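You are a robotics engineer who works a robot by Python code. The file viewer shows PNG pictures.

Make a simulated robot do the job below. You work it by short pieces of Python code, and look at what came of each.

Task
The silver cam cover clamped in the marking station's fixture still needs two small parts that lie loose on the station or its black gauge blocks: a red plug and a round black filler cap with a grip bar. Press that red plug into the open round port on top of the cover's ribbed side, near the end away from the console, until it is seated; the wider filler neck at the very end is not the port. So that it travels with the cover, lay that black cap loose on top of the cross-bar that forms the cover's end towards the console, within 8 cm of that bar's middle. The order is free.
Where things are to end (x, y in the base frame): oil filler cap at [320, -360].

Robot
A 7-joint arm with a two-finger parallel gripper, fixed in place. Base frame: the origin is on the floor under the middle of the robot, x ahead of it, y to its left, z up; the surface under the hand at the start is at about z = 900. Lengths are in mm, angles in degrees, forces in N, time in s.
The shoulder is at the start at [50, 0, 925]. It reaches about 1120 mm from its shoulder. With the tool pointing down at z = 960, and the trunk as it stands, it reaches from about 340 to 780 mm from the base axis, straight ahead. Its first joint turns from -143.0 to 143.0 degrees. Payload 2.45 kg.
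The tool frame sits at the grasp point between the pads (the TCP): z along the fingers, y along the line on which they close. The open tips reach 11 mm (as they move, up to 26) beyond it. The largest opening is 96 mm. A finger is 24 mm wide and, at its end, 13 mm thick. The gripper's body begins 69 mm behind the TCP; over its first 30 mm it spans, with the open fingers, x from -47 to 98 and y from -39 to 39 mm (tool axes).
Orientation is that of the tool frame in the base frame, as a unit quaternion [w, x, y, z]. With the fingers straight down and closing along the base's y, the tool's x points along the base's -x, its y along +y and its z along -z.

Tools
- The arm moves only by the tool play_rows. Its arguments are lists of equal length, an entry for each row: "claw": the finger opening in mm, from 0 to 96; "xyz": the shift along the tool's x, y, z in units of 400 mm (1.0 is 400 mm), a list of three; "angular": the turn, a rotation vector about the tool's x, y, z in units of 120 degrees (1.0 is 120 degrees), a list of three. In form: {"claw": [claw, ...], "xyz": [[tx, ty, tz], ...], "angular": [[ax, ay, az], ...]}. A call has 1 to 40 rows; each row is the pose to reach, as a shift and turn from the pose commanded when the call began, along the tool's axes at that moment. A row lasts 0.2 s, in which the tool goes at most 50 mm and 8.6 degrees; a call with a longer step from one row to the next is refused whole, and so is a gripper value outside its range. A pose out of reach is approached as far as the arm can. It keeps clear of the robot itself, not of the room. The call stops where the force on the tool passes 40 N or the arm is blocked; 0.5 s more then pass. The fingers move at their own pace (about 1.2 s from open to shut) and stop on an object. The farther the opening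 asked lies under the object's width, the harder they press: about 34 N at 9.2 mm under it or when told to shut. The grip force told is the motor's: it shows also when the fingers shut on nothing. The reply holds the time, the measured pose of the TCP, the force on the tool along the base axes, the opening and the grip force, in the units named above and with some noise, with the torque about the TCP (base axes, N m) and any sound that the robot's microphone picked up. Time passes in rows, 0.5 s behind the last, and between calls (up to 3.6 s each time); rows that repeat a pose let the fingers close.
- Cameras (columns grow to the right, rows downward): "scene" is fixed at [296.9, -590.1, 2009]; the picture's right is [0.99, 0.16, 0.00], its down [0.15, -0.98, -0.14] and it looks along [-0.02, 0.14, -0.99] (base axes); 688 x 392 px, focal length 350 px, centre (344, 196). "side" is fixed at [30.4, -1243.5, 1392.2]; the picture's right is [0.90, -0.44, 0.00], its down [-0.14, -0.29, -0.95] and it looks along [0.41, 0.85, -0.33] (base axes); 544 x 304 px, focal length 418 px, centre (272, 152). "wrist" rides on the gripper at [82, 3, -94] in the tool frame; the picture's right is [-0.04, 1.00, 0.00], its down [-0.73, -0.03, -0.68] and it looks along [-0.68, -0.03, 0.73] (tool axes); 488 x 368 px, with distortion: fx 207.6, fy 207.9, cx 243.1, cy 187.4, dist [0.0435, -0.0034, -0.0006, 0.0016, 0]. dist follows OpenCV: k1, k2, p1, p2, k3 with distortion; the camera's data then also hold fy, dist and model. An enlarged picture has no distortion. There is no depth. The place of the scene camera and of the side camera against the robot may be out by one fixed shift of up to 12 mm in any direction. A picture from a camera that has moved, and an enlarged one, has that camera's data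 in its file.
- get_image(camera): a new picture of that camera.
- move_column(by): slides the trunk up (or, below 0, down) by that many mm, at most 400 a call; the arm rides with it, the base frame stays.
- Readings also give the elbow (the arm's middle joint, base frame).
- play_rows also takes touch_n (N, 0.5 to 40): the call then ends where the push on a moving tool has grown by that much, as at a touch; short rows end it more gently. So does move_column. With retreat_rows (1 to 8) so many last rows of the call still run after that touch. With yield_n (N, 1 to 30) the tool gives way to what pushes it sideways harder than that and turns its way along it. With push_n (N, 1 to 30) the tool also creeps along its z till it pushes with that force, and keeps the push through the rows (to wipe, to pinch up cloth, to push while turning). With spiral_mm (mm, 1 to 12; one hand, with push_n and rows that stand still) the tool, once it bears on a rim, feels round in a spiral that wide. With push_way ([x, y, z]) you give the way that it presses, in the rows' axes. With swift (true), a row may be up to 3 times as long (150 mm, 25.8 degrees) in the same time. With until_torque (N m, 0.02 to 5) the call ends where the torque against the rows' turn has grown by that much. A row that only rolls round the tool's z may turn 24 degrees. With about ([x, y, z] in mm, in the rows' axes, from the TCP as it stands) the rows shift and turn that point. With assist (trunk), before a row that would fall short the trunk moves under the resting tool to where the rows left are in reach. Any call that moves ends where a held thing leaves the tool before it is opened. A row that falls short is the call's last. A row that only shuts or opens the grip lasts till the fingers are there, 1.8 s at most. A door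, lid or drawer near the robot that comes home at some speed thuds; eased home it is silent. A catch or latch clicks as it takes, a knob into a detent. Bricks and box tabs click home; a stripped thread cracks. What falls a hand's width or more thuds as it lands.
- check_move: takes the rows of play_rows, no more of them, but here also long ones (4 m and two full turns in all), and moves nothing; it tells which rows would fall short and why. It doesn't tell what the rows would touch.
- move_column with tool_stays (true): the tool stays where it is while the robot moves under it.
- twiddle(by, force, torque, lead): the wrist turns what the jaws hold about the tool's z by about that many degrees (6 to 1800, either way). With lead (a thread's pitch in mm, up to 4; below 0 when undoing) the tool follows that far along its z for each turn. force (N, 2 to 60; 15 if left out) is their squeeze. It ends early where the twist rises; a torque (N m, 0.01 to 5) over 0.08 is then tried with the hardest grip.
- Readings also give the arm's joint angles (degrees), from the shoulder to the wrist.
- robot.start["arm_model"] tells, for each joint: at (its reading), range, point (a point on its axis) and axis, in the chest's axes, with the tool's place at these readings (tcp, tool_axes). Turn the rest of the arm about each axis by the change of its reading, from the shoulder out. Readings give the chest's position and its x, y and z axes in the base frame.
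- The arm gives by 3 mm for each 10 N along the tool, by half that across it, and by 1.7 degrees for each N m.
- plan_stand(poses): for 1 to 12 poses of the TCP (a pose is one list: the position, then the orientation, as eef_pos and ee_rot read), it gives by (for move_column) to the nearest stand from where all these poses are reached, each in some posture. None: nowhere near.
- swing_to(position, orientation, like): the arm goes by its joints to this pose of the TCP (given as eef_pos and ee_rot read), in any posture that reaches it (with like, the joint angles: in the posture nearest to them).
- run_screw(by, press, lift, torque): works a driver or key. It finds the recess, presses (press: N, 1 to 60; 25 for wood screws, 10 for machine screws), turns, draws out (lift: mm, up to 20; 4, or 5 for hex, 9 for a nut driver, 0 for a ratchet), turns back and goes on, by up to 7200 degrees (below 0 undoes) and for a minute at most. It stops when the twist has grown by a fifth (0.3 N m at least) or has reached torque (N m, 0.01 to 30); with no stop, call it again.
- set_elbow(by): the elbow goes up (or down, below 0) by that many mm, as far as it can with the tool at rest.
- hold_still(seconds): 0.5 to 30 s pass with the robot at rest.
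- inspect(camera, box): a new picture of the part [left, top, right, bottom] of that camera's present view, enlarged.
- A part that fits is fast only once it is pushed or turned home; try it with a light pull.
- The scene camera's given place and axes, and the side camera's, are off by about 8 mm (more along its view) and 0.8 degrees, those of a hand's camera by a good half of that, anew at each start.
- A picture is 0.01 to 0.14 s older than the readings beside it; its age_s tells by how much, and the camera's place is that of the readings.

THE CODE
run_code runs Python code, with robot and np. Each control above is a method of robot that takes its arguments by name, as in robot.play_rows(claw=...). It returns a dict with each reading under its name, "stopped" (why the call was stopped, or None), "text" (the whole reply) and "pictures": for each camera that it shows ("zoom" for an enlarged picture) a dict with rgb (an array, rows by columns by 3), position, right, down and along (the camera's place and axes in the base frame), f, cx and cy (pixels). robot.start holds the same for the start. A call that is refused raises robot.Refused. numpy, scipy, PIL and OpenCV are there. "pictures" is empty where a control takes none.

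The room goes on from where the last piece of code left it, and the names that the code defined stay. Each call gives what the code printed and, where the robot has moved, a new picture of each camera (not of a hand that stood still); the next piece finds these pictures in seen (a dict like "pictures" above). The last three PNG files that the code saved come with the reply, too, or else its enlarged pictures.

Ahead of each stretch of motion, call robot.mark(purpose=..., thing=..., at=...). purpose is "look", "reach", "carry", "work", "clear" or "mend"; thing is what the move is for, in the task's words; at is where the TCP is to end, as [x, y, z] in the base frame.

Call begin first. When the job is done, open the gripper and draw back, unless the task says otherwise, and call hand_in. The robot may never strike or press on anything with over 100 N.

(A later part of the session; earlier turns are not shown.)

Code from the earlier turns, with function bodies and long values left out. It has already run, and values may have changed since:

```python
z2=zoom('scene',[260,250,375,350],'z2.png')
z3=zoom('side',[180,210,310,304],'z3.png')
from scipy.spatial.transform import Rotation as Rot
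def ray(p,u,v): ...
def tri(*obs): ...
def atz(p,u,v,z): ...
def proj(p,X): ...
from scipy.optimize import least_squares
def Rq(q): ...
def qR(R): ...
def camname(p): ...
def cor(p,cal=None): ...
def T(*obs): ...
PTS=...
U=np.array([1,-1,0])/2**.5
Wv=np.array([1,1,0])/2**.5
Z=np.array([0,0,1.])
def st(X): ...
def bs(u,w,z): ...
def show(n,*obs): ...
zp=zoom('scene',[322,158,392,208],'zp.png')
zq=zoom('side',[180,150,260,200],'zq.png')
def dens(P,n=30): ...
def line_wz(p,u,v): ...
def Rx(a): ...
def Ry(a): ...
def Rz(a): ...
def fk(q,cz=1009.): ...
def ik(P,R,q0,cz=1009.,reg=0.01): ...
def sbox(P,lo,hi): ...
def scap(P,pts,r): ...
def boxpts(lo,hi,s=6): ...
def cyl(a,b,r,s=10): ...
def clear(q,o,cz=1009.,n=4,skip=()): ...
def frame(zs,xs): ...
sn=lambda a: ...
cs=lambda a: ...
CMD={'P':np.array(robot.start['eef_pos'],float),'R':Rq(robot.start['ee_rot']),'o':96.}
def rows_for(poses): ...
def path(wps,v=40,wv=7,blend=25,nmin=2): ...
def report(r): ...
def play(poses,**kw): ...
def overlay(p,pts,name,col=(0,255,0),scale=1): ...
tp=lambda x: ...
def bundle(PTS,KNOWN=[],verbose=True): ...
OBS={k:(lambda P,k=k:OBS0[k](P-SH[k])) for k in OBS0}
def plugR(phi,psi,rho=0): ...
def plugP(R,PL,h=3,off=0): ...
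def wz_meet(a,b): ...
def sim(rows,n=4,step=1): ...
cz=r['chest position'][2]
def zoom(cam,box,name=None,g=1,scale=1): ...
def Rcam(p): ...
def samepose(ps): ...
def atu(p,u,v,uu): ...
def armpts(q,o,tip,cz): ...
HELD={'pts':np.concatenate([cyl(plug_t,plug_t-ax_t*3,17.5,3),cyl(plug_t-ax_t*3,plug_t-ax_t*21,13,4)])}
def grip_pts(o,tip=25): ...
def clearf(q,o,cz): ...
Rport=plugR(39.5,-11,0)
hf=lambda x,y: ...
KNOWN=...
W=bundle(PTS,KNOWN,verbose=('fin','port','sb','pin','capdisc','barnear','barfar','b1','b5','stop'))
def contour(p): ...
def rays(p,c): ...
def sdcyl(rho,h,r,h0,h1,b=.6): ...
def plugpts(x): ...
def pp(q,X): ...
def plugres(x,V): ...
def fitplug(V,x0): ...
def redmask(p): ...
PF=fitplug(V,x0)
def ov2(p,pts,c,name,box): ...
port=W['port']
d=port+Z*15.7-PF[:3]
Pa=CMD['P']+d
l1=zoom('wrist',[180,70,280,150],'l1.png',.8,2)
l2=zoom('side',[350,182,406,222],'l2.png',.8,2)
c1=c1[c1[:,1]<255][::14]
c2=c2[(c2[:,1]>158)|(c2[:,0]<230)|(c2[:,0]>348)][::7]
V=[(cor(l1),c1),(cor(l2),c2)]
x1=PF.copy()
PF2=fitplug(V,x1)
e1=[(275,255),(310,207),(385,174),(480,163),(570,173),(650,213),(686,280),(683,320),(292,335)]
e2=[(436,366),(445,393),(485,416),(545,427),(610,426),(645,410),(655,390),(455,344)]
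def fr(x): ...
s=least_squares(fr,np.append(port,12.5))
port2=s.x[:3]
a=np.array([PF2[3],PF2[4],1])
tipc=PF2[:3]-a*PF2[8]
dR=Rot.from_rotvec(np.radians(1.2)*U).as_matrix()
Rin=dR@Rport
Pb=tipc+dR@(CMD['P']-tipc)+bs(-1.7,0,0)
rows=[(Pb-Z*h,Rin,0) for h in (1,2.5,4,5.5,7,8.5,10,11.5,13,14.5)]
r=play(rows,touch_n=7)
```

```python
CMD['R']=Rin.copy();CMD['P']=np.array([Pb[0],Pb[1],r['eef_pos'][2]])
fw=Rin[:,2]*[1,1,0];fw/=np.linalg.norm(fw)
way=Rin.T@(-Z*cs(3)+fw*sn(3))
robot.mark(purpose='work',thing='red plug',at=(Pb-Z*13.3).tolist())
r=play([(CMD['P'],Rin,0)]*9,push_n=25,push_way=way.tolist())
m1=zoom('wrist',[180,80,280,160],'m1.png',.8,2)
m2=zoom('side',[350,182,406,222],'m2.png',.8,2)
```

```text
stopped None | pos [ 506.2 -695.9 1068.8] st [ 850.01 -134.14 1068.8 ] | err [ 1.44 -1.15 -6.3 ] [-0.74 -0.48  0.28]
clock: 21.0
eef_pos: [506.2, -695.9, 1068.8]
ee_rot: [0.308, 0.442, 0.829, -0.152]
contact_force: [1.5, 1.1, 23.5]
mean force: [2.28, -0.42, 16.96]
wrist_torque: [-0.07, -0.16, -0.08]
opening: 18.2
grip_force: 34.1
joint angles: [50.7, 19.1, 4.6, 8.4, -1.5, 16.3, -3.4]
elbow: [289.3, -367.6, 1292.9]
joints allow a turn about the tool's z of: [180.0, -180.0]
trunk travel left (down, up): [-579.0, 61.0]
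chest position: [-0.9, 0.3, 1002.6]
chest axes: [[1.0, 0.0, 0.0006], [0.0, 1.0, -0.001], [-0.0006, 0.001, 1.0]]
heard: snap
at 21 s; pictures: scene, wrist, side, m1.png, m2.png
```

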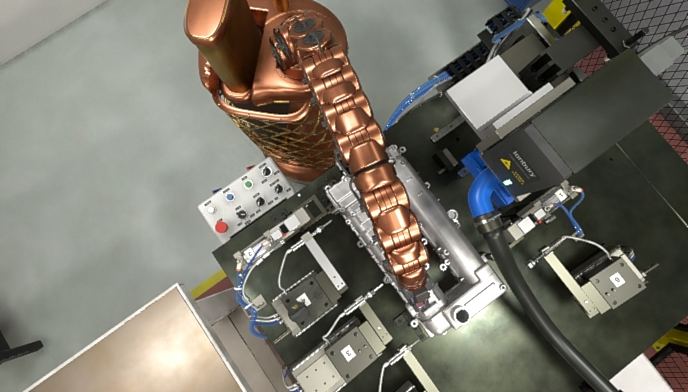

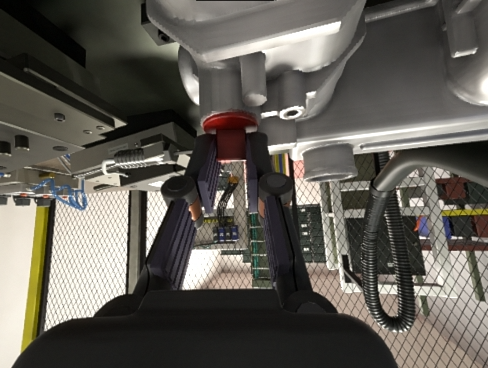

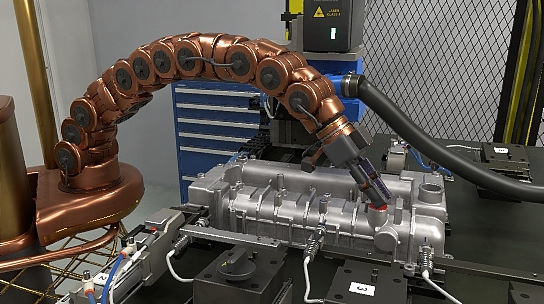

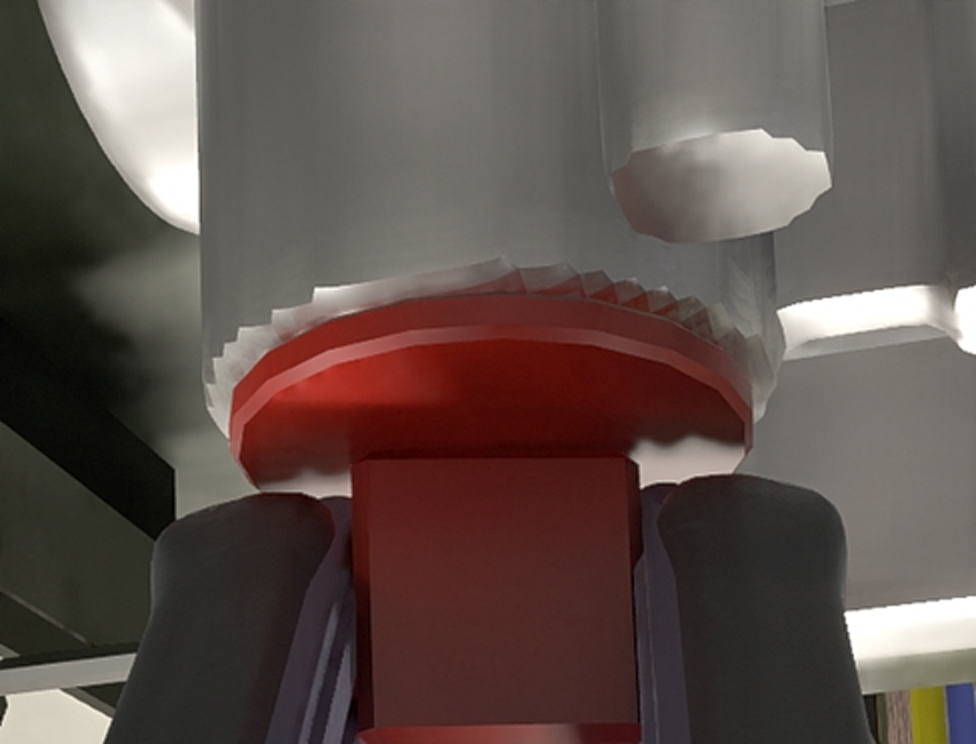

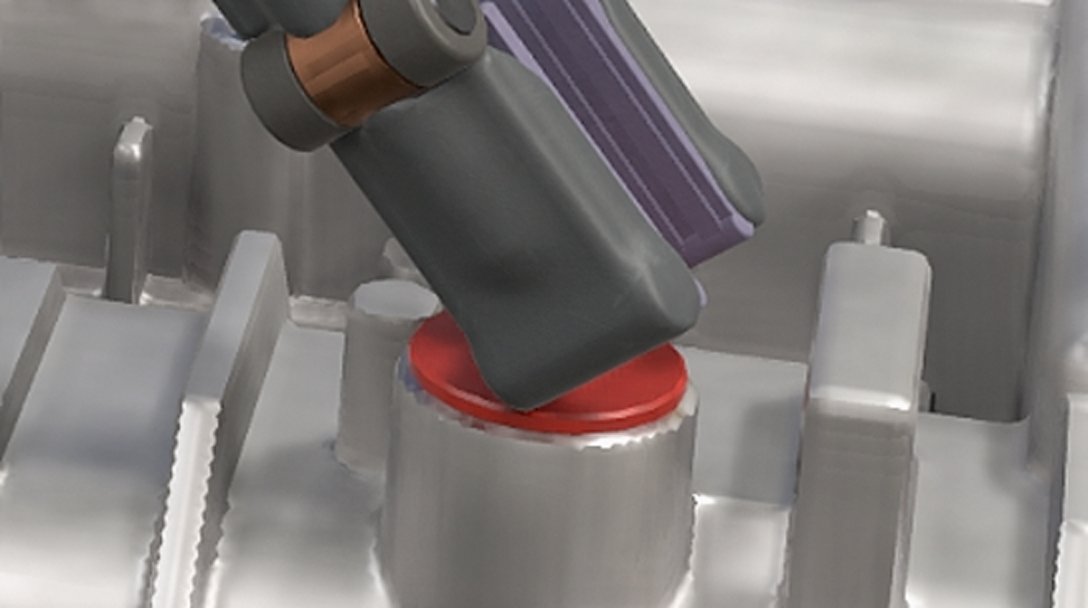

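```python
g=robot.get_image(camera='side');print(g['text'])
fz=g.get('contact_force',r['contact_force'])[2]
CMD['P']=np.array(r['eef_pos'])-Z*0.25*fz-np.array([1.2,-.8,0])
if fz>18:
    robot.mark(purpose='work',thing='red plug',at=list(r['eef_pos']))
    up=Z*cs(3)-fw*sn(3)
    r=play([(CMD['P']+up*h,Rin,0) for h in (2,4,5.5)])
```

```text
taken
stopped None | pos [ 506.3 -695.9 1068.7] st [ 850.08 -134.07 1068.7 ] | err [ 1.47 -1.03  0.28] [-0.46 -0.5   0.23]
clock: 21.8
eef_pos: [506.3, -695.9, 1068.7]
ee_rot: [0.307, 0.443, 0.829, -0.15]
contact_force: [3.7, -1.9, 14.3]
wrist_torque: [-0.12, -0.16, 0.03]
opening: 18.2
grip_force: 33.8
joint angles: [50.7, 19.1, 4.6, 8.4, -1.5, 16.4, -3.4]
elbow: [289.3, -367.6, 1292.9]
joints allow a turn about the tool's z of: [180.0, -180.0]
trunk travel left (down, up): [-579.0, 61.0]
chest position: [-0.6, -0.2, 1002.5]
chest axes: [[1.0, 0.0, 0.0002], [0.0, 1.0, -0.0005], [-0.0002, 0.0005, 1.0]]
at 22 s; pictures: scene, wrist, side
```

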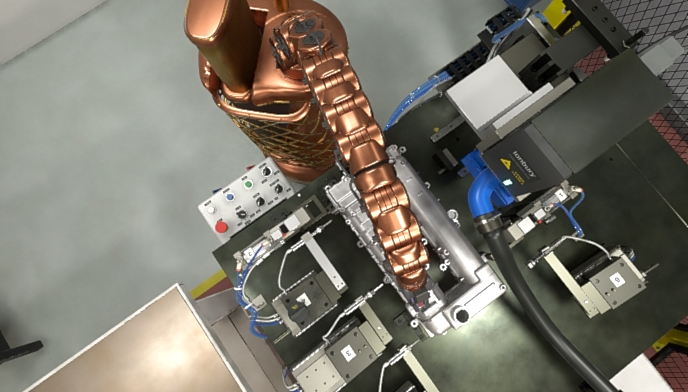

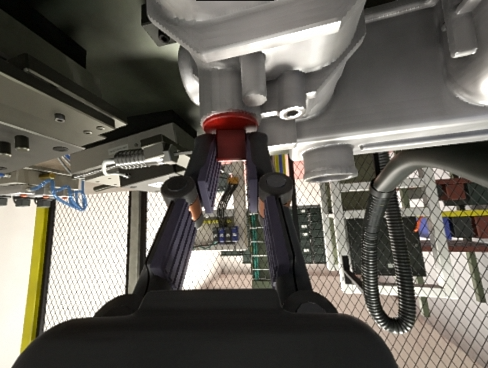

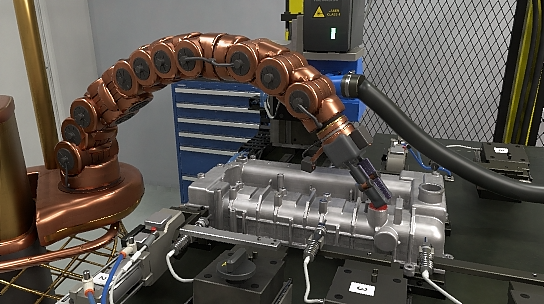

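```python
up=Z+fw*0.08
r=play([(CMD['P']+up*h,Rin,0) for h in (1.5,3,4,5,6,7,8)],touch_n=17)
```

```text
stopped None | pos [ 506.5 -696.2 1068.8] st [ 850.44 -134.14 1068.8 ] | err [ 1.3  -0.81 -7.62] [-0.06 -0.06  0.14]
clock: 23.4
eef_pos: [506.5, -696.2, 1068.8]
ee_rot: [0.302, 0.444, 0.83, -0.149]
contact_force: [3.0, 3.0, 2.1]
wrist_torque: [0.01, -0.13, -0.01]
opening: 18.2
grip_force: 34.2
joint angles: [50.6, 19.3, 4.6, 8.0, -1.5, 16.9, -3.4]
elbow: [292.8, -371.2, 1290.9]
joints allow a turn about the tool's z of: [180.0, -180.0]
trunk travel left (down, up): [-579.0, 61.0]
chest position: [-0.3, -0.2, 1004.5]
chest axes: [[1.0, 0.0, -0.0001], [0.0, 1.0, -0.0001], [0.0001, 0.0001, 1.0]]
at 23 s; pictures: scene, wrist, side
```

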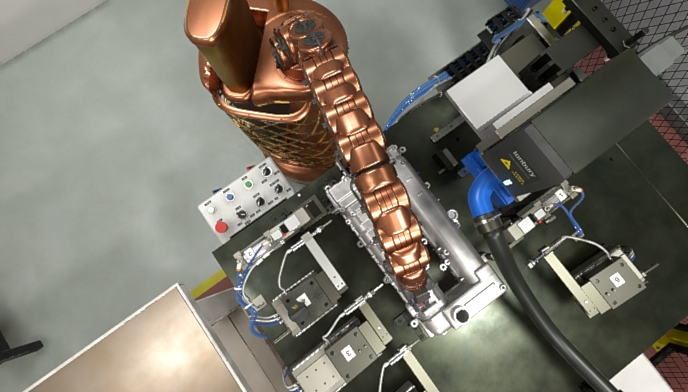

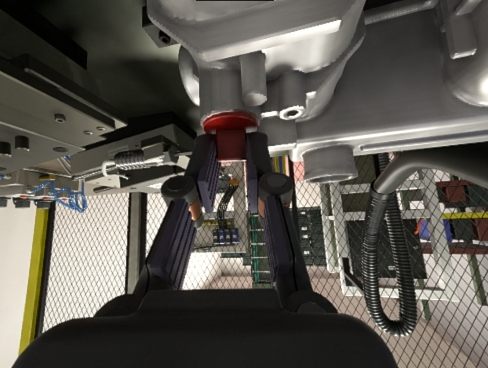

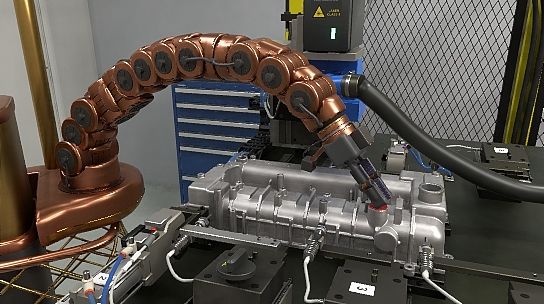

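```python
r=play([(CMD['P']+Z*h+Wv*0.4*h,Rin,0) for h in (1.2,2.4,3.4)],touch_n=8)
m2=zoom('side',[350,182,406,222],'m2.png',.8,2)
```

```text
stopped None | pos [ 506.6 -696.3 1069. ] st [ 850.58 -134.14 1069.  ] | err [  0.43  -1.87 -10.82] [0.22 0.24 0.22]
clock: 24.2
eef_pos: [506.6, -696.3, 1069.0]
ee_rot: [0.299, 0.444, 0.832, -0.148]
contact_force: [-0.9, 3.2, -6.8]
wrist_torque: [0.08, -0.05, -0.01]
opening: 18.2
grip_force: 33.9
joint angles: [50.6, 19.3, 4.5, 7.8, -1.7, 17.2, -3.3]
elbow: [290.8, -371.8, 1294.6]
joints allow a turn about the tool's z of: [180.0, -180.0]
trunk travel left (down, up): [-579.0, 61.0]
chest position: [-0.2, -0.5, 1004.4]
chest axes: [[1.0, -0.0002, -0.0002], [0.0002, 1.0, 0.0003], [0.0002, -0.0003, 1.0]]
at 24 s; pictures: scene, wrist, side, m2.png
```

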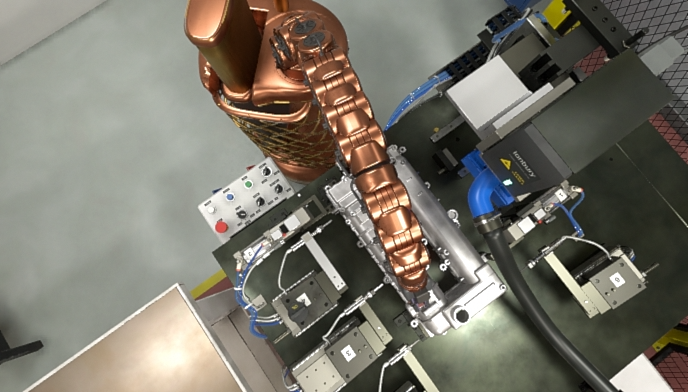

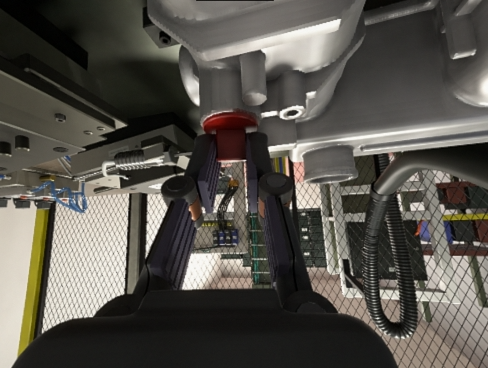

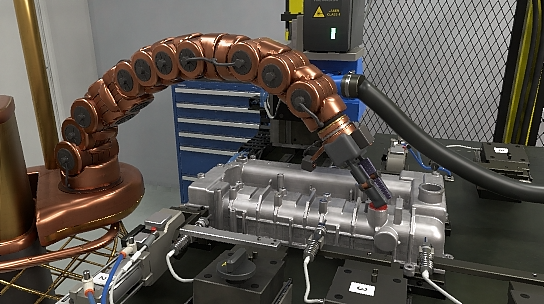

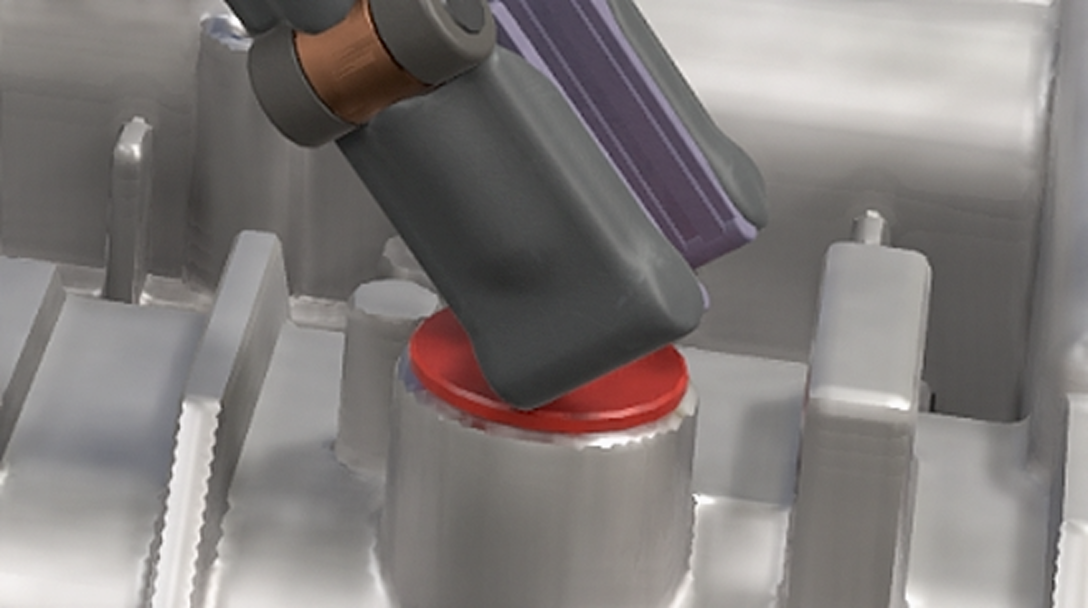

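```python
robot.mark(purpose='clear',thing='red plug',at=(np.array(r['eef_pos'])+Z*30-fw*20).tolist())
r=play([(CMD['P']-Z*1.0,Rin,26),(CMD['P']-Z*1.5,Rin,36)])
HELD['pts']=None
CMD['P']=np.array(r['eef_pos'])-[0.8,-0.2,0.2]
OBS['plug']=lambda P:scap(P,[st(port),st(port)+[0,0,13]],10)
OBS['gauges']=lambda P:sbox(P,(560,-370,900),(900,-170,1036))
A,B=W['barnear'],W['barfar'];d=st(B-A);slope=-np.degrees(np.arctan2(d[2],d[1]));print(slope,np.degrees(np.arctan2(d[0],d[1])))
ncap=bs(0,sn(slope),cs(slope));bartop=(A+B)/2;print(st(bartop),(bartop-W['capdisc'])@ncap)
capc=bartop-ncap*19
Rc_=plugR(45,-88,-2)
Pc=capc+ncap*2.5-Rc_@np.array([12,0,25.5])+Wv*3
prec=Pc-Rc_[:,2]*38+ncap*8
rows=path([(CMD['P']+Z*30-fw*20,Rin,36),(bs(750,-260,1128),plugR(43,-58,-1),36),(prec,Rc_,36)],blend=[15,80],v=38,wv=7.5)
m=sim(rows+[(Pc,Rc_,36),(Pc+ncap*20+Wv*8,Rc_,12)],n=2)
print(robot.check_move(**rows_for(rows+[(Pc,Rc_,36),(Pc+ncap*20+Wv*8,Rc_,12)]))['text'])
```

```text
stopped None | pos [ 506.9 -695.3 1070.7] st [ 850.08 -133.22 1070.7 ] | err [ 0.73 -0.87 -7.62] [0.22 0.24 0.22]
clock: 26.1
eef_pos: [506.9, -695.3, 1070.7]
ee_rot: [0.299, 0.444, 0.832, -0.148]
contact_force: [0.2, 0.4, -0.1]
wrist_torque: [0.04, -0.01, -0.03]
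opening: 35.4
grip_force: 0.1
joint angles: [50.5, 19.4, 4.5, 7.7, -1.7, 17.3, -3.1]
elbow: [292.7, -370.1, 1289.9]
joints allow a turn about the tool's z of: [180.0, -180.0]
trunk travel left (down, up): [-579.0, 61.0]
chest position: [-0.4, -0.3, 1004.6]
chest axes: [[1.0, 0.0, 0.0], [0.0, 1.0, 0.0001], [0.0, -0.0001, 1.0]]
9.499261523923117 0.6345749882596119
[ 690.06 -404.84 1070.73] 19.051112253446615
[ 843. -132. 1081.] [50. 18.  5.  9. -2. 17. -3.] 0.0 [(9, 'finger', 'plug'), (17, 'finger', 'ribbed')]
[ 828. -135. 1100.] [50. 17.  5. 10. -4. 17. -1.] 0.0 [(24, 'finger', 'plug'), (36, 'finger', 'ribbed')]
[ 814. -155. 1106.] [ 52.  16.   4.  11. -11.  16.  10.] 0.0 [(28, 'finger', 'plug'), (43, 'finger', 'gauges')]
[ 802. -176. 1110.] [ 53.  16.   2.  11. -16.  16.  21.] 0.0 [(40, 'finger', 'plug'), (47, 'finger', 'gauges')]
[ 789. -197. 1115.] [ 55.  16.   1.  11. -21.  17.  31.] 0.0 [(52, 'finger', 'gauges'), (54, 'finger', 'ribbed')]
[ 776. -217. 1119.] [ 56.  16.   0.  11. -26.  18.  39.] 0.0 [(56, 'finger', 'gauges'), (68, 'finger', 'ribbed')]
[ 763. -239. 1122.] [ 58.  16.  -1.  11. -29.  19.  47.] 0.0 [(59, 'finger', 'gauges'), (87, 'cam', 'ribbed')]
[ 749. -262. 1124.] [ 59.  16.  -1.  10. -32.  20.  53.] 0.0 [(61, 'finger', 'gauges'), (88, 'cam', 'ribbed')]
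[ 735. -287. 1124.] [ 60.  17.  -1.   9. -35.  22.  59.] 0.0 [(61, 'finger', 'gauges'), (87, 'cam', 'gauges')]
[ 720. -313. 1122.] [ 61.  18.  -1.   8. -37.  24.  63.] 0.0 [(59, 'finger', 'gauges'), (84, 'cam', 'gauges')]
[ 705. -340. 1119.] [ 61.  19.  -1.   7. -40.  26.  66.] 0.0 [(56, 'finger', 'gauges'), (80, 'cam', 'gauges')]
[ 694. -358. 1117.] [ 62.  20.  -1.   5. -41.  28.  67.] 0.0 [(54, 'finger', 'gauges'), (77, 'cam', 'gauges')]
[ 689. -367. 1116.] [ 62.  21.  -1.   4. -42.  28.  68.] 0.0 [(53, 'finger', 'gauges'), (75, 'cam', 'gauges')]
[ 690. -395. 1081.] [ 64.  22.  -0.   5. -42.  27.  68.] 0.0 [(36, 'finger', 'gauges'), (41, 'cam', 'gauges')]
[ 690. -384. 1101.] [ 63.  21.  -0.   4. -42.  28.  67.] 0.0 [(44, 'finger', 'gauges'), (60, 'cam', 'gauges')]
every row is in reach
at 26 s; pictures: scene, wrist, side
```

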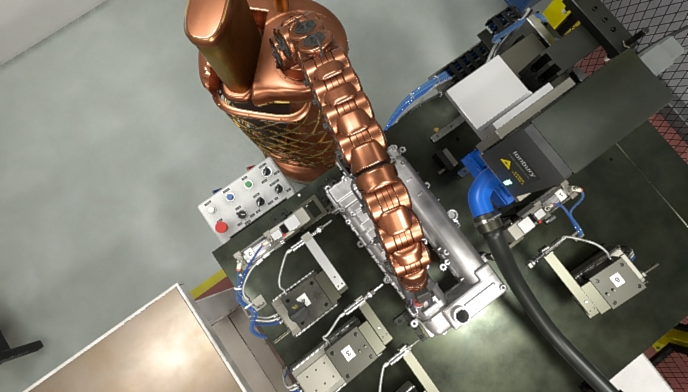

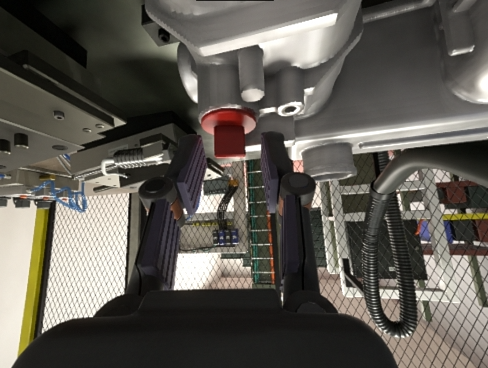

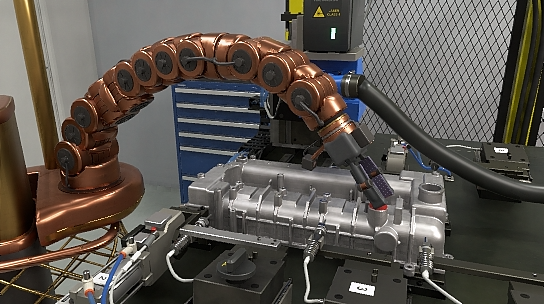

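```python
Rc_=plugR(45,-90.3,0)
Pc=capc+ncap*2.5-Rc_@np.array([12,0,25.5])+Wv*3
prec=Pc-Rc_[:,2]*38+ncap*8
rows=path([(CMD['P']+Z*34-fw*22,Rin,36),(bs(750,-260,1128),plugR(43,-58,-1),36),(prec,Rc_,36)],blend=[12,80],v=38,wv=7.5)
t=robot.check_move(**rows_for(rows+[(Pc,Rc_,36),(Pc+ncap*20+Wv*8,Rc_,12)]))['text'];print(t)
robot.mark(purpose='reach',thing='black filler cap',at=Pc.tolist())
if 'every row' in t:
    r=play(rows);r6=r
    n1=zoom('wrist',[160,40,310,150],'n1.png',.6,2)
    n2=zoom('side',[200,215,290,290],'n2.png',.7,2)
    n3=zoom('side',[350,182,406,222],'n3.png',.8,2)
    for n in ('barnear','barfar','capdisc'): print(n,proj(cor(n1),W[n])*2)
```

```text
every row is in reach
stopped None | pos [ 230.7 -748.5 1114.5] st [ 692.4  -366.14 1114.5 ] | err [ 2.   -1.03 -1.24] [ 0.13 -0.03  0.41]
clock: 29.3
eef_pos: [230.7, -748.5, 1114.5]
ee_rot: [0.146, 0.854, 0.355, -0.353]
contact_force: [0.2, -0.3, -0.1]
wrist_torque: [0.03, 0.01, -0.01]
opening: 35.4
grip_force: 0.2
joint angles: [68.0, 22.4, -4.7, 1.4, -39.7, 31.0, 68.8]
elbow: [269.7, -407.1, 1266.8]
joints allow a turn about the tool's z of: [120.0, -240.0]
trunk travel left (down, up): [-579.0, 61.0]
chest position: [-0.4, -0.3, 1004.6]
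chest axes: [[1.0, 0.0, 0.0], [0.0, 1.0, 0.0001], [0.0, -0.0001, 1.0]]
barnear [482.25 614.68]
barfar [450.48 404.01]
capdisc [465.12 373.12]
at 29 s; pictures: scene, wrist, side, n1.png, n2.png, n3.png
```

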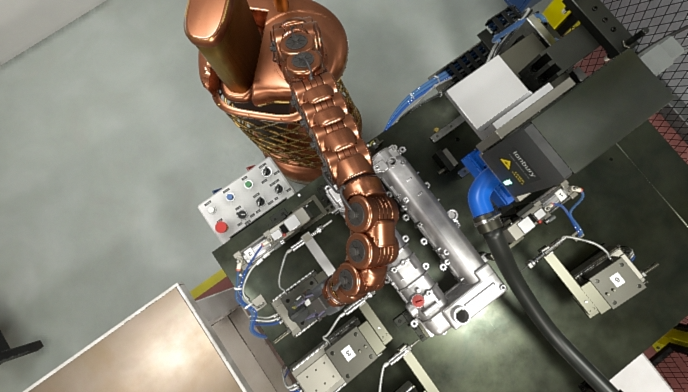

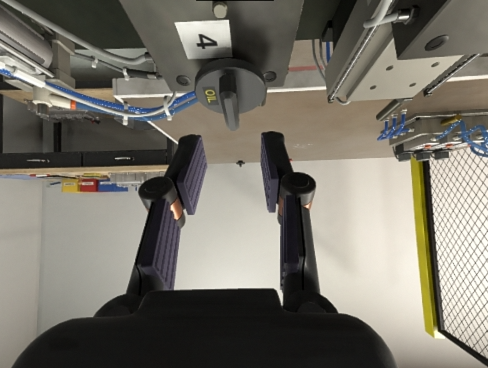

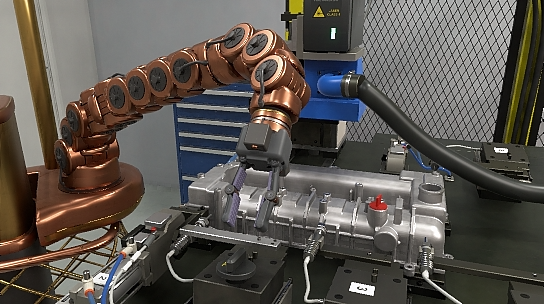

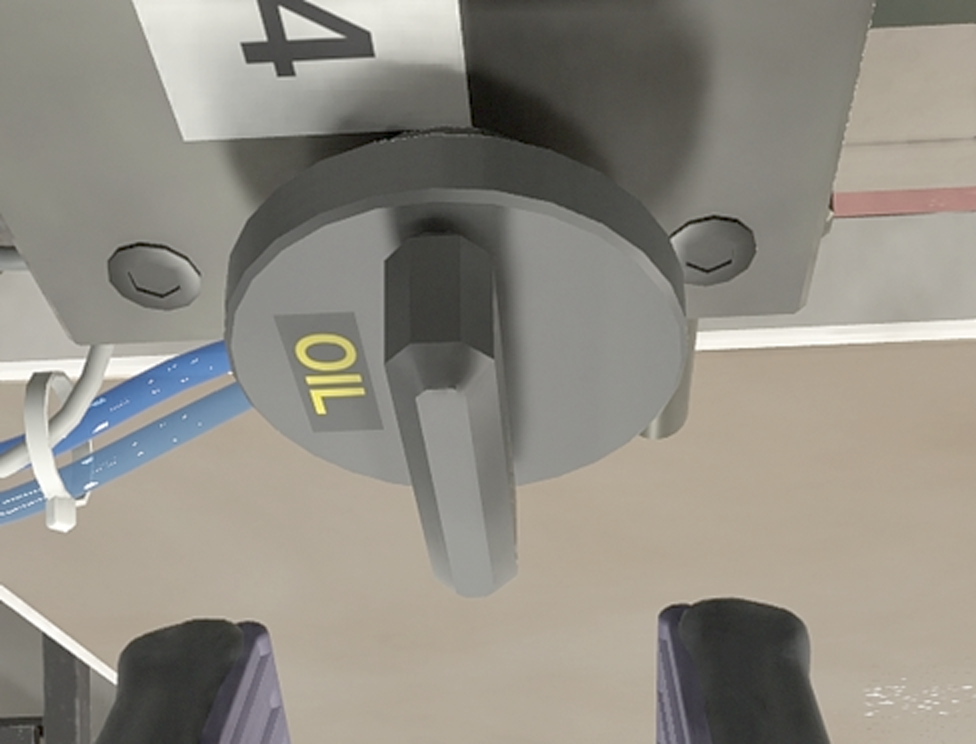

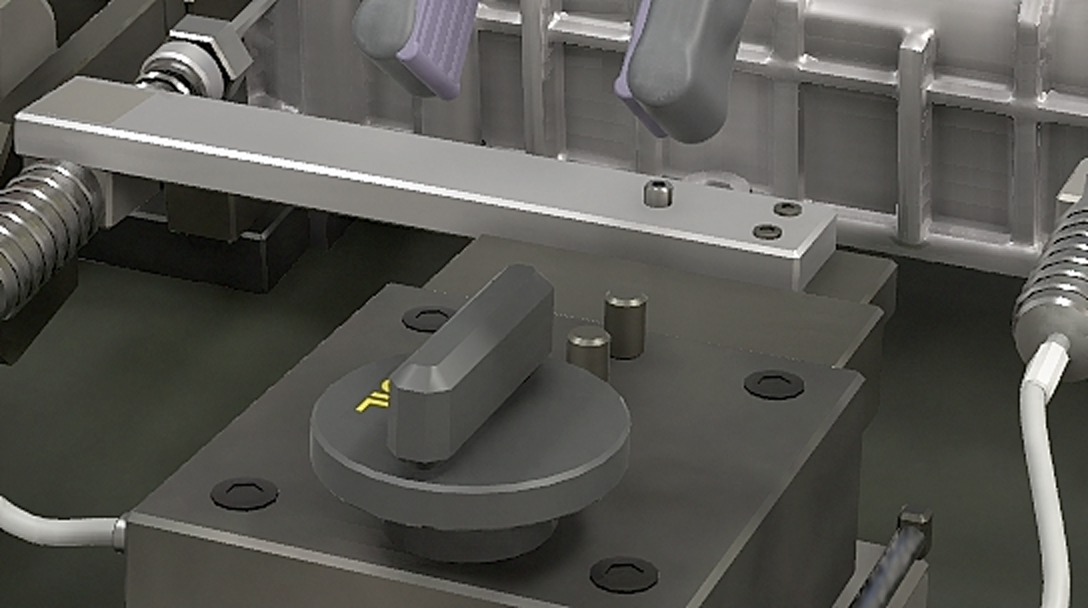

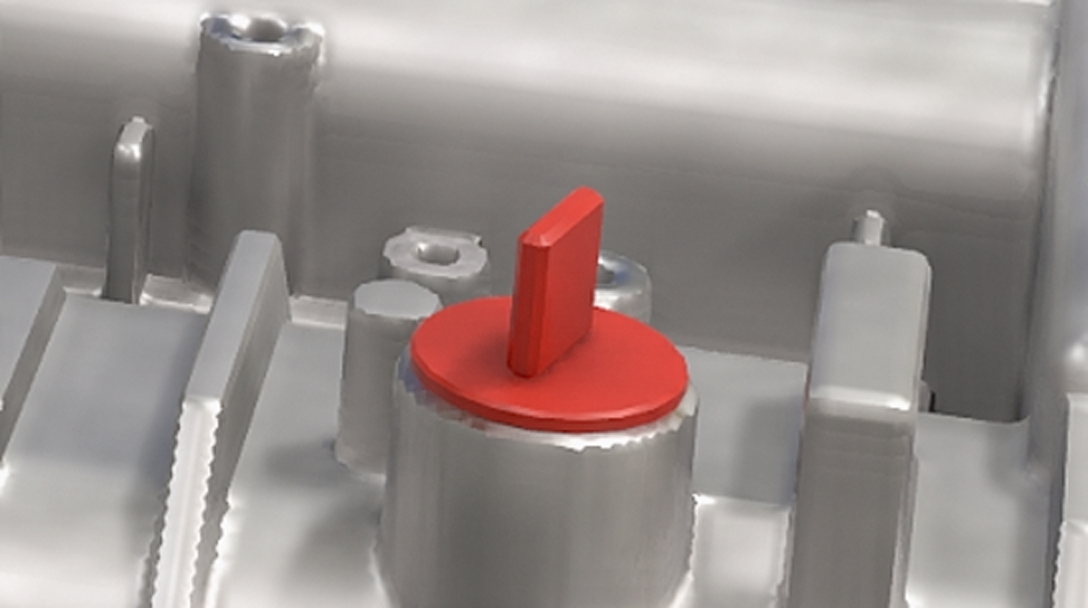

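```python
PTS['barnear'].append((n1,*hf(471,595)));PTS['barfar'].append((n1,*hf(438,391)))
PTS['blk2'].append((n1,*hf(154,276)));PTS['blk4']=[(z2,285,286),(z3,303,245),(n1,*hf(712,250))]
PTS['mark']=[(zp,357,238),(zq,291,167)]
W=bundle(PTS,KNOWN,verbose=('capdisc','barnear','barfar','blk1','blk2','blk4','b1','b5','mark','port'))
A,B=W['barnear'],W['barfar'];d=st(B-A);slope=-np.degrees(np.arctan2(d[2],d[1]));print(slope,np.degrees(np.arctan2(d[0],d[1])))
ncap=bs(0,sn(slope),cs(slope));bartop=(A+B)/2
capH=(bartop-(W['blk2']+W['blk4'])/2)@ncap;print('cap height',capH,'bar height',(bartop-W['capdisc'])@ncap)
show('step corner',(zp,192,343),(zq,188,236));show('bar corner',(zp,128,256),(zq,84,222))
print([st(atz(cor(zp),*p,1033)).round(1) for p in [(275,140),(330,100),(392,60),(447,130),(410,160),(385,200),(362,228)]])
Pc=bartop-ncap*(19-3)-Rc_@np.array([12,0,25.5])+Wv*3
print(st(Pc),st(Pc-CMD['P']))
base_t=Rc_.T@(bartop-ncap*capH-Pc)
dest=bs(490,-64,1033)
print('dist',np.linalg.norm(dest[:2]-[320,-360]),dest)
for psi in (-90,-70,-50,-30,0):
    R=plugR(45-slope,psi,0);P=dest-R@base_t
    q,e=ik(P,R,np.array(r['joint angles']),cz);print(psi,q.round(),round(e,1),clear(q,36,cz,n=5))
```

```text
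{'scene': array([-3.07, -1.94,  7.46,  0.25, -0.14, -0.09]), 'side': array([-3.19,  2.76,  5.87, -0.21,  0.04,  0.33]), 'wrist': array([ 6.74,  3.1 , 11.63,  0.32, -0.39,  0.16])} [2.3  3.01 1.87 0.17 0.14 0.07 1.54 1.53 2.33 0.09 0.1  0.12 0.38 0.4
 0.49 0.1  0.11 0.13]
port [ 509.36 -699.25 1036.64] st [ 854.62 -134.27 1036.64] sd [0.53 0.65 0.8 ] res [0.5  0.32 0.17 0.08]
capdisc [ 199.36 -775.4  1050.37] st [ 689.26 -407.33 1050.37] sd [0.82 0.86 1.01] res [0.12 0.12]
b1 [ 262.51 -403.29 1039.41] st [ 470.79  -99.55 1039.41] sd [0.65 0.8  1.05] res [0.16 0.16]
b5 [ 324.39 -356.2  1034.9 ] st [ 481.25  -22.5  1034.9 ] sd [0.63 0.84 1.04] res [0.28 0.28]
blk1 [ 268.75 -750.01 1020.52] st [ 720.37 -340.3  1020.52] sd [0.7  0.83 1.03] res [0.26 0.26]
blk2 [ 164.89 -754.9  1033.12] st [ 650.39 -417.2  1033.12] sd [0.87 0.69 0.83] res [0.2  0.27 0.37]
barnear [ 185.89 -788.34 1072.27] st [ 688.89 -425.99 1072.27] sd [0.84 0.83 0.71] res [0.42 0.44 0.48]
barfar [ 216.86 -758.31 1065.8 ] st [ 689.54 -382.86 1065.8 ] sd [0.75 0.74 0.75] res [0.06 0.27 0.33]
blk4 [ 214.03 -804.32 1033.31] st [ 720.08 -417.4  1033.31] sd [0.73 0.88 0.83] res [0.37 0.18 0.32]
mark [ 306.66 -422.13 1030.71] st [ 515.33  -81.65 1030.71] sd [0.61 0.76 1.02] res [0.07 0.07]
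8.535414917724374 0.8708225436667262
cap height 37.337031106657875 bar height 18.883126633266397
step corner [ 253.69 -468.99 1032.85] st [ 511.02 -152.24 1032.85] [0.64 0.64]
bar corner [ 225.67 -441.52 1032.73] st [ 471.77 -152.63 1032.73] [1.02 1.02]
[array([ 469.4,  -84.7, 1033. ]), array([ 469.1,  -60. , 1033. ]), array([ 470.4,  -33.2, 1033. ]), array([ 502.8,  -32.4, 1033. ]), array([ 503.8,  -49.7, 1033. ]), array([ 510.3,  -65.7, 1033. ]), array([ 513.6,  -78.4, 1033. ])]
[ 689.27 -394.26 1079.73] [ -0.99 -27.43 -36.01]
dist 36.873490445164094 [ 301.23 -391.74 1033.  ]
-90 [ 44.   6. -11.  24. -17.  23. 104.] 0.0 [(4, 'h10', 'bracket'), (18, 'l10', 'bracket'), (18, 'l9', 'bracket'), (19, 'finger', 'coverend'), (19, 'finger', 'ribbed')]
-70 [ 40.   3.  -7.  28. -27.  18.  94.] 0.0 [(19, 'finger', 'coverend'), (19, 'finger', 'ribbed'), (57, 'l10', 'bracket'), (61, 'cam', 'coverend'), (62, 'h10', 'bracket')]
-50 [ 40.   1.  -3.  31. -40.  13.  85.] 0.0 [(19, 'finger', 'coverend'), (19, 'finger', 'ribbed'), (63, 'finger', 'pipe'), (78, 'cam', 'coverend'), (82, 'body', 'coverend')]
-30 [ 47.  -1.   3.  33. -53.   9.  71.] 0.0 [(19, 'finger', 'coverend'), (19, 'finger', 'ribbed'), (59, 'finger', 'pipe'), (85, 'body', 'coverend'), (98, 'body', 'ribbed')]
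0 [ 60.  -2.  19.  34. -62.   9.  27.] 0.0 [(19, 'finger', 'coverend'), (19, 'finger', 'ribbed'), (60, 'finger', 'pipe'), (98, 'body', 'coverend'), (98, 'body', 'ribbed')]
at 29 s; pictures: none, as the robot has not moved
```

```python
slope=9.3;ncap=bs(0,sn(slope),cs(slope))
off=np.array(r['eef_pos'])-CMD['P']
Pcc=Pc-0.7*off
robot.mark(purpose='reach',thing='black filler cap',at=Pc.tolist())
rows=path([(Pcc,Rc_,28)],v=14)
r=play(rows)
if r['stopped'] is None and np.linalg.norm(r['contact_force'])<3:
    r=play([(CMD['P'],Rc_,0)])
n1=zoom('wrist',[160,80,310,190],'n1.png',.6,2)
n2=zoom('side',[200,220,290,295],'n2.png',.7,2)
```

```text
stopped None | pos [ 209.3 -768.2 1080.9] st [ 691.2 -395.2 1080.9] | err [ 2.1  -2.76  0.31] [0.13 0.13 0.3 ]
clock: 31.0
eef_pos: [209.3, -768.2, 1080.9]
ee_rot: [0.145, 0.853, 0.354, -0.354]
contact_force: [-0.4, 0.5, 0.4]
wrist_torque: [0.02, -0.01, 0.01]
opening: 28.7
grip_force: 0.0
joint angles: [68.5, 22.7, -3.5, 2.7, -40.2, 28.8, 70.5]
elbow: [257.4, -419.5, 1252.6]
joints allow a turn about the tool's z of: [120.0, -240.0]
trunk travel left (down, up): [-579.0, 61.0]
chest position: [-0.4, -0.3, 1004.6]
chest axes: [[1.0, 0.0, 0.0], [0.0, 1.0, 0.0001], [0.0, -0.0001, 1.0]]
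stopped None | pos [ 209.3 -768.4 1080.7] st [ 691.34 -395.34 1080.7 ] | err [ 2.1  -2.96  0.11] [0.13 0.13 0.3 ]
clock: 31.9
eef_pos: [209.3, -768.4, 1080.7]
ee_rot: [0.145, 0.853, 0.354, -0.354]
contact_force: [-0.7, -0.4, 0.0]
mean force: [-0.09, -0.07, 0.25]
wrist_torque: [-0.02, 0.04, 0.01]
opening: 11.2
grip_force: 33.7
joint angles: [68.5, 22.7, -3.5, 2.7, -40.2, 28.8, 70.4]
elbow: [257.4, -419.5, 1252.6]
joints allow a turn about the tool's z of: [120.0, -240.0]
trunk travel left (down, up): [-579.0, 61.0]
chest position: [-0.4, -0.4, 1004.6]
chest axes: [[1.0, 0.0, 0.0], [0.0, 1.0, 0.0002], [0.0, -0.0002, 1.0]]
at 32 s; pictures: scene, wrist, side, n1.png, n2.png
```

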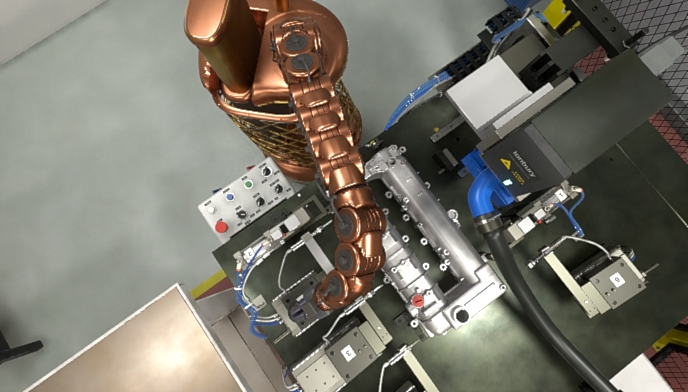

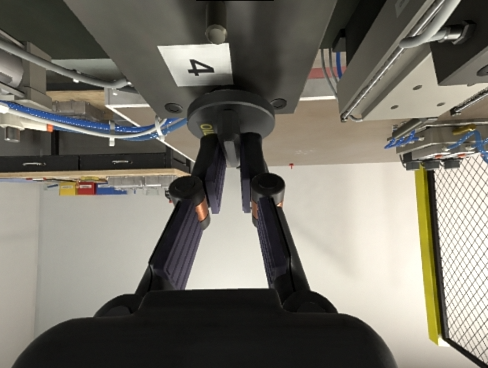

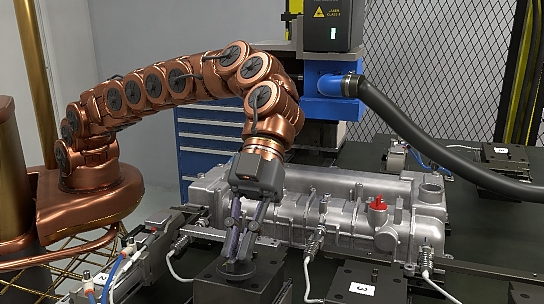

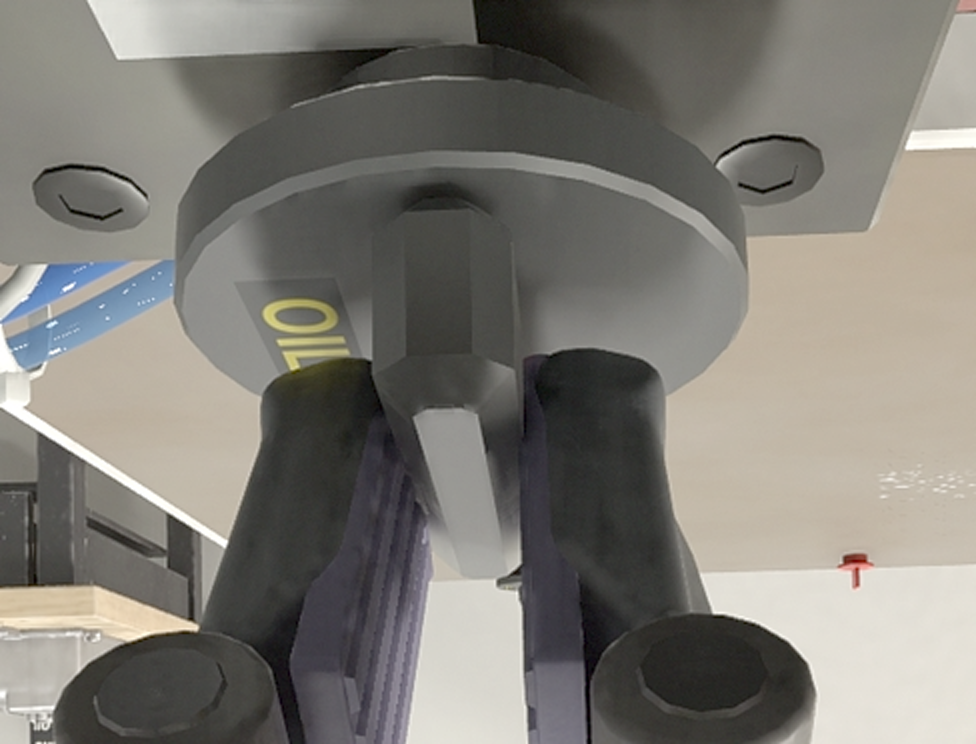

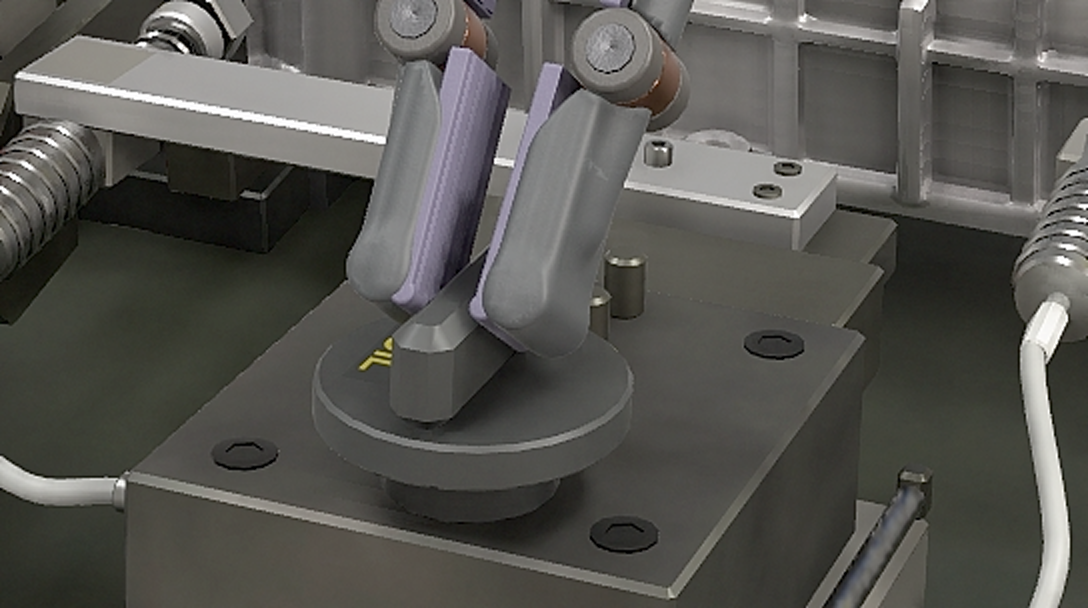

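```python
Pg=np.array(r['eef_pos']);Rg=Rq(r['ee_rot'])
base_t=Rg.T@(bartop+U*0.5-ncap*37.6-Pg);n_t=Rg.T@ncap;print(base_t,n_t)
HELD['pts']=np.concatenate([cyl(base_t,base_t+n_t*11,15.5,4),cyl(base_t+n_t*11,base_t+n_t*19,28,4)])
Rd=plugR(45-slope,-60,0);print('level',np.degrees(Rd@Rc_.T@ncap))
dest=bs(488.5,-66,1033);Pd=dest-Rd@base_t
rows=path([(CMD['P']+ncap*32+Wv*8,Rc_,0),(bs(640,-300,1128),plugR(42,-82,0),0),(Pd+Z*45+bs(5,-10,0),Rd,0),(Pd+Z*10,Rd,0)],blend=[15,50,30],v=38,wv=7)
m=sim(rows,n=3)
t=robot.check_move(**rows_for(rows))['text'];print(t)
robot.mark(purpose='carry',thing='black filler cap',at=Pd.tolist())
if 'every row' in t:
    r=play(rows);r7=r
    p1=zoom('wrist',[140,50,330,190],'p1.png',.7,2)
    p2=zoom('side',[180,140,260,200],'p2.png',.8,2)
    p3=zoom('scene',[322,158,392,208],'p3.png',.8,1)
```

```text
[23.77 -1.46 45.21] [-0.58 -0.   -0.81]
level [-0.05  0.01 57.3 ]
[ 688. -390. 1092.] [ 68.  22.  -4.   3. -40.  29.  71.] 0.0 [(15, 'held', 'gauges'), (42, 'finger', 'gauges'), (51, 'cam', 'gauges')]
[ 685. -377. 1111.] [ 68.  21.  -4.   3. -39.  29.  70.] 0.0 [(25, 'held', 'gauges'), (52, 'finger', 'gauges'), (71, 'cam', 'gauges')]
[ 668. -347. 1119.] [ 68.  18.  -5.   8. -36.  27.  74.] 0.0 [(32, 'held', 'gauges'), (57, 'finger', 'gauges'), (81, 'cam', 'gauges')]
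[ 649. -316. 1124.] [ 68.  15.  -6.  12. -33.  25.  76.] 0.0 [(37, 'held', 'gauges'), (62, 'finger', 'gauges'), (89, 'cam', 'gauges')]
[ 631. -286. 1127.] [ 66.  13.  -6.  15. -31.  23.  76.] 0.0 [(40, 'held', 'gauges'), (64, 'finger', 'gauges'), (93, 'cam', 'ribbed')]
[ 611. -255. 1128.] [ 64.  11.  -7.  17. -29.  21.  77.] 0.0 [(41, 'held', 'gauges'), (65, 'finger', 'gauges'), (93, 'held', 'ribbed')]
[ 592. -225. 1128.] [ 62.   9.  -7.  19. -28.  20.  77.] 0.0 [(41, 'held', 'gauges'), (65, 'finger', 'gauges'), (69, 'held', 'ribbed')]
[ 572. -195. 1128.] [ 59.   7.  -7.  21. -27.  19.  76.] 0.0 [(41, 'held', 'gauges'), (50, 'held', 'ribbed'), (57, 'held', 'coverend')]
[ 553. -164. 1128.] [ 56.   6.  -7.  23. -26.  18.  76.] 0.0 [(41, 'held', 'coverend'), (41, 'held', 'ribbed'), (42, 'held', 'gauges')]
[ 533. -134. 1128.] [ 53.   4.  -7.  25. -25.  18.  76.] 0.0 [(41, 'held', 'coverend'), (41, 'held', 'ribbed'), (48, 'held', 'gauges')]
[ 514. -104. 1128.] [ 49.   3.  -7.  26. -24.  17.  76.] 0.0 [(41, 'held', 'coverend'), (41, 'held', 'ribbed'), (65, 'finger', 'coverend')]
[ 495.  -74. 1124.] [ 45.   1.  -7.  28. -23.  17.  76.] 0.0 [(37, 'held', 'coverend'), (37, 'held', 'ribbed'), (60, 'finger', 'coverend')]
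[ 488.  -62. 1105.] [ 43.   1.  -8.  29. -22.  16.  79.] 0.0 [(18, 'held', 'coverend'), (18, 'held', 'ribbed'), (41, 'finger', 'coverend')]
[ 486.  -59. 1094.] [ 42.   2.  -9.  29. -22.  15.  80.] 0.0 [(6, 'held', 'coverend'), (6, 'held', 'ribbed'), (30, 'finger', 'coverend')]
every row is in reach
stopped None | pos [ 302.  -386.1 1093.2] st [ 486.56  -59.47 1093.2 ] | err [ 0.   -0.47 -0.39] [-0.09 -0.04  0.25]
clock: 35.2
eef_pos: [302.0, -386.1, 1093.2]
ee_rot: [0.188, 0.754, 0.581, -0.243]
contact_force: [0.7, -0.6, -0.2]
wrist_torque: [-0.02, -0.01, 0.04]
opening: 11.2
grip_force: 33.9
joint angles: [45.1, 1.4, -12.9, 29.1, -9.2, 14.3, 71.2]
elbow: [246.5, -69.6, 1419.3]
joints allow a turn about the tool's z of: [140.0, -280.0]
trunk travel left (down, up): [-579.0, 61.0]
chest position: [-0.5, -0.1, 1004.6]
chest axes: [[1.0, 0.0, 0.0001], [0.0, 1.0, -0.0001], [-0.0001, 0.0001, 1.0]]
at 35 s; pictures: scene, wrist, side, p1.png, p2.png, p3.png
```

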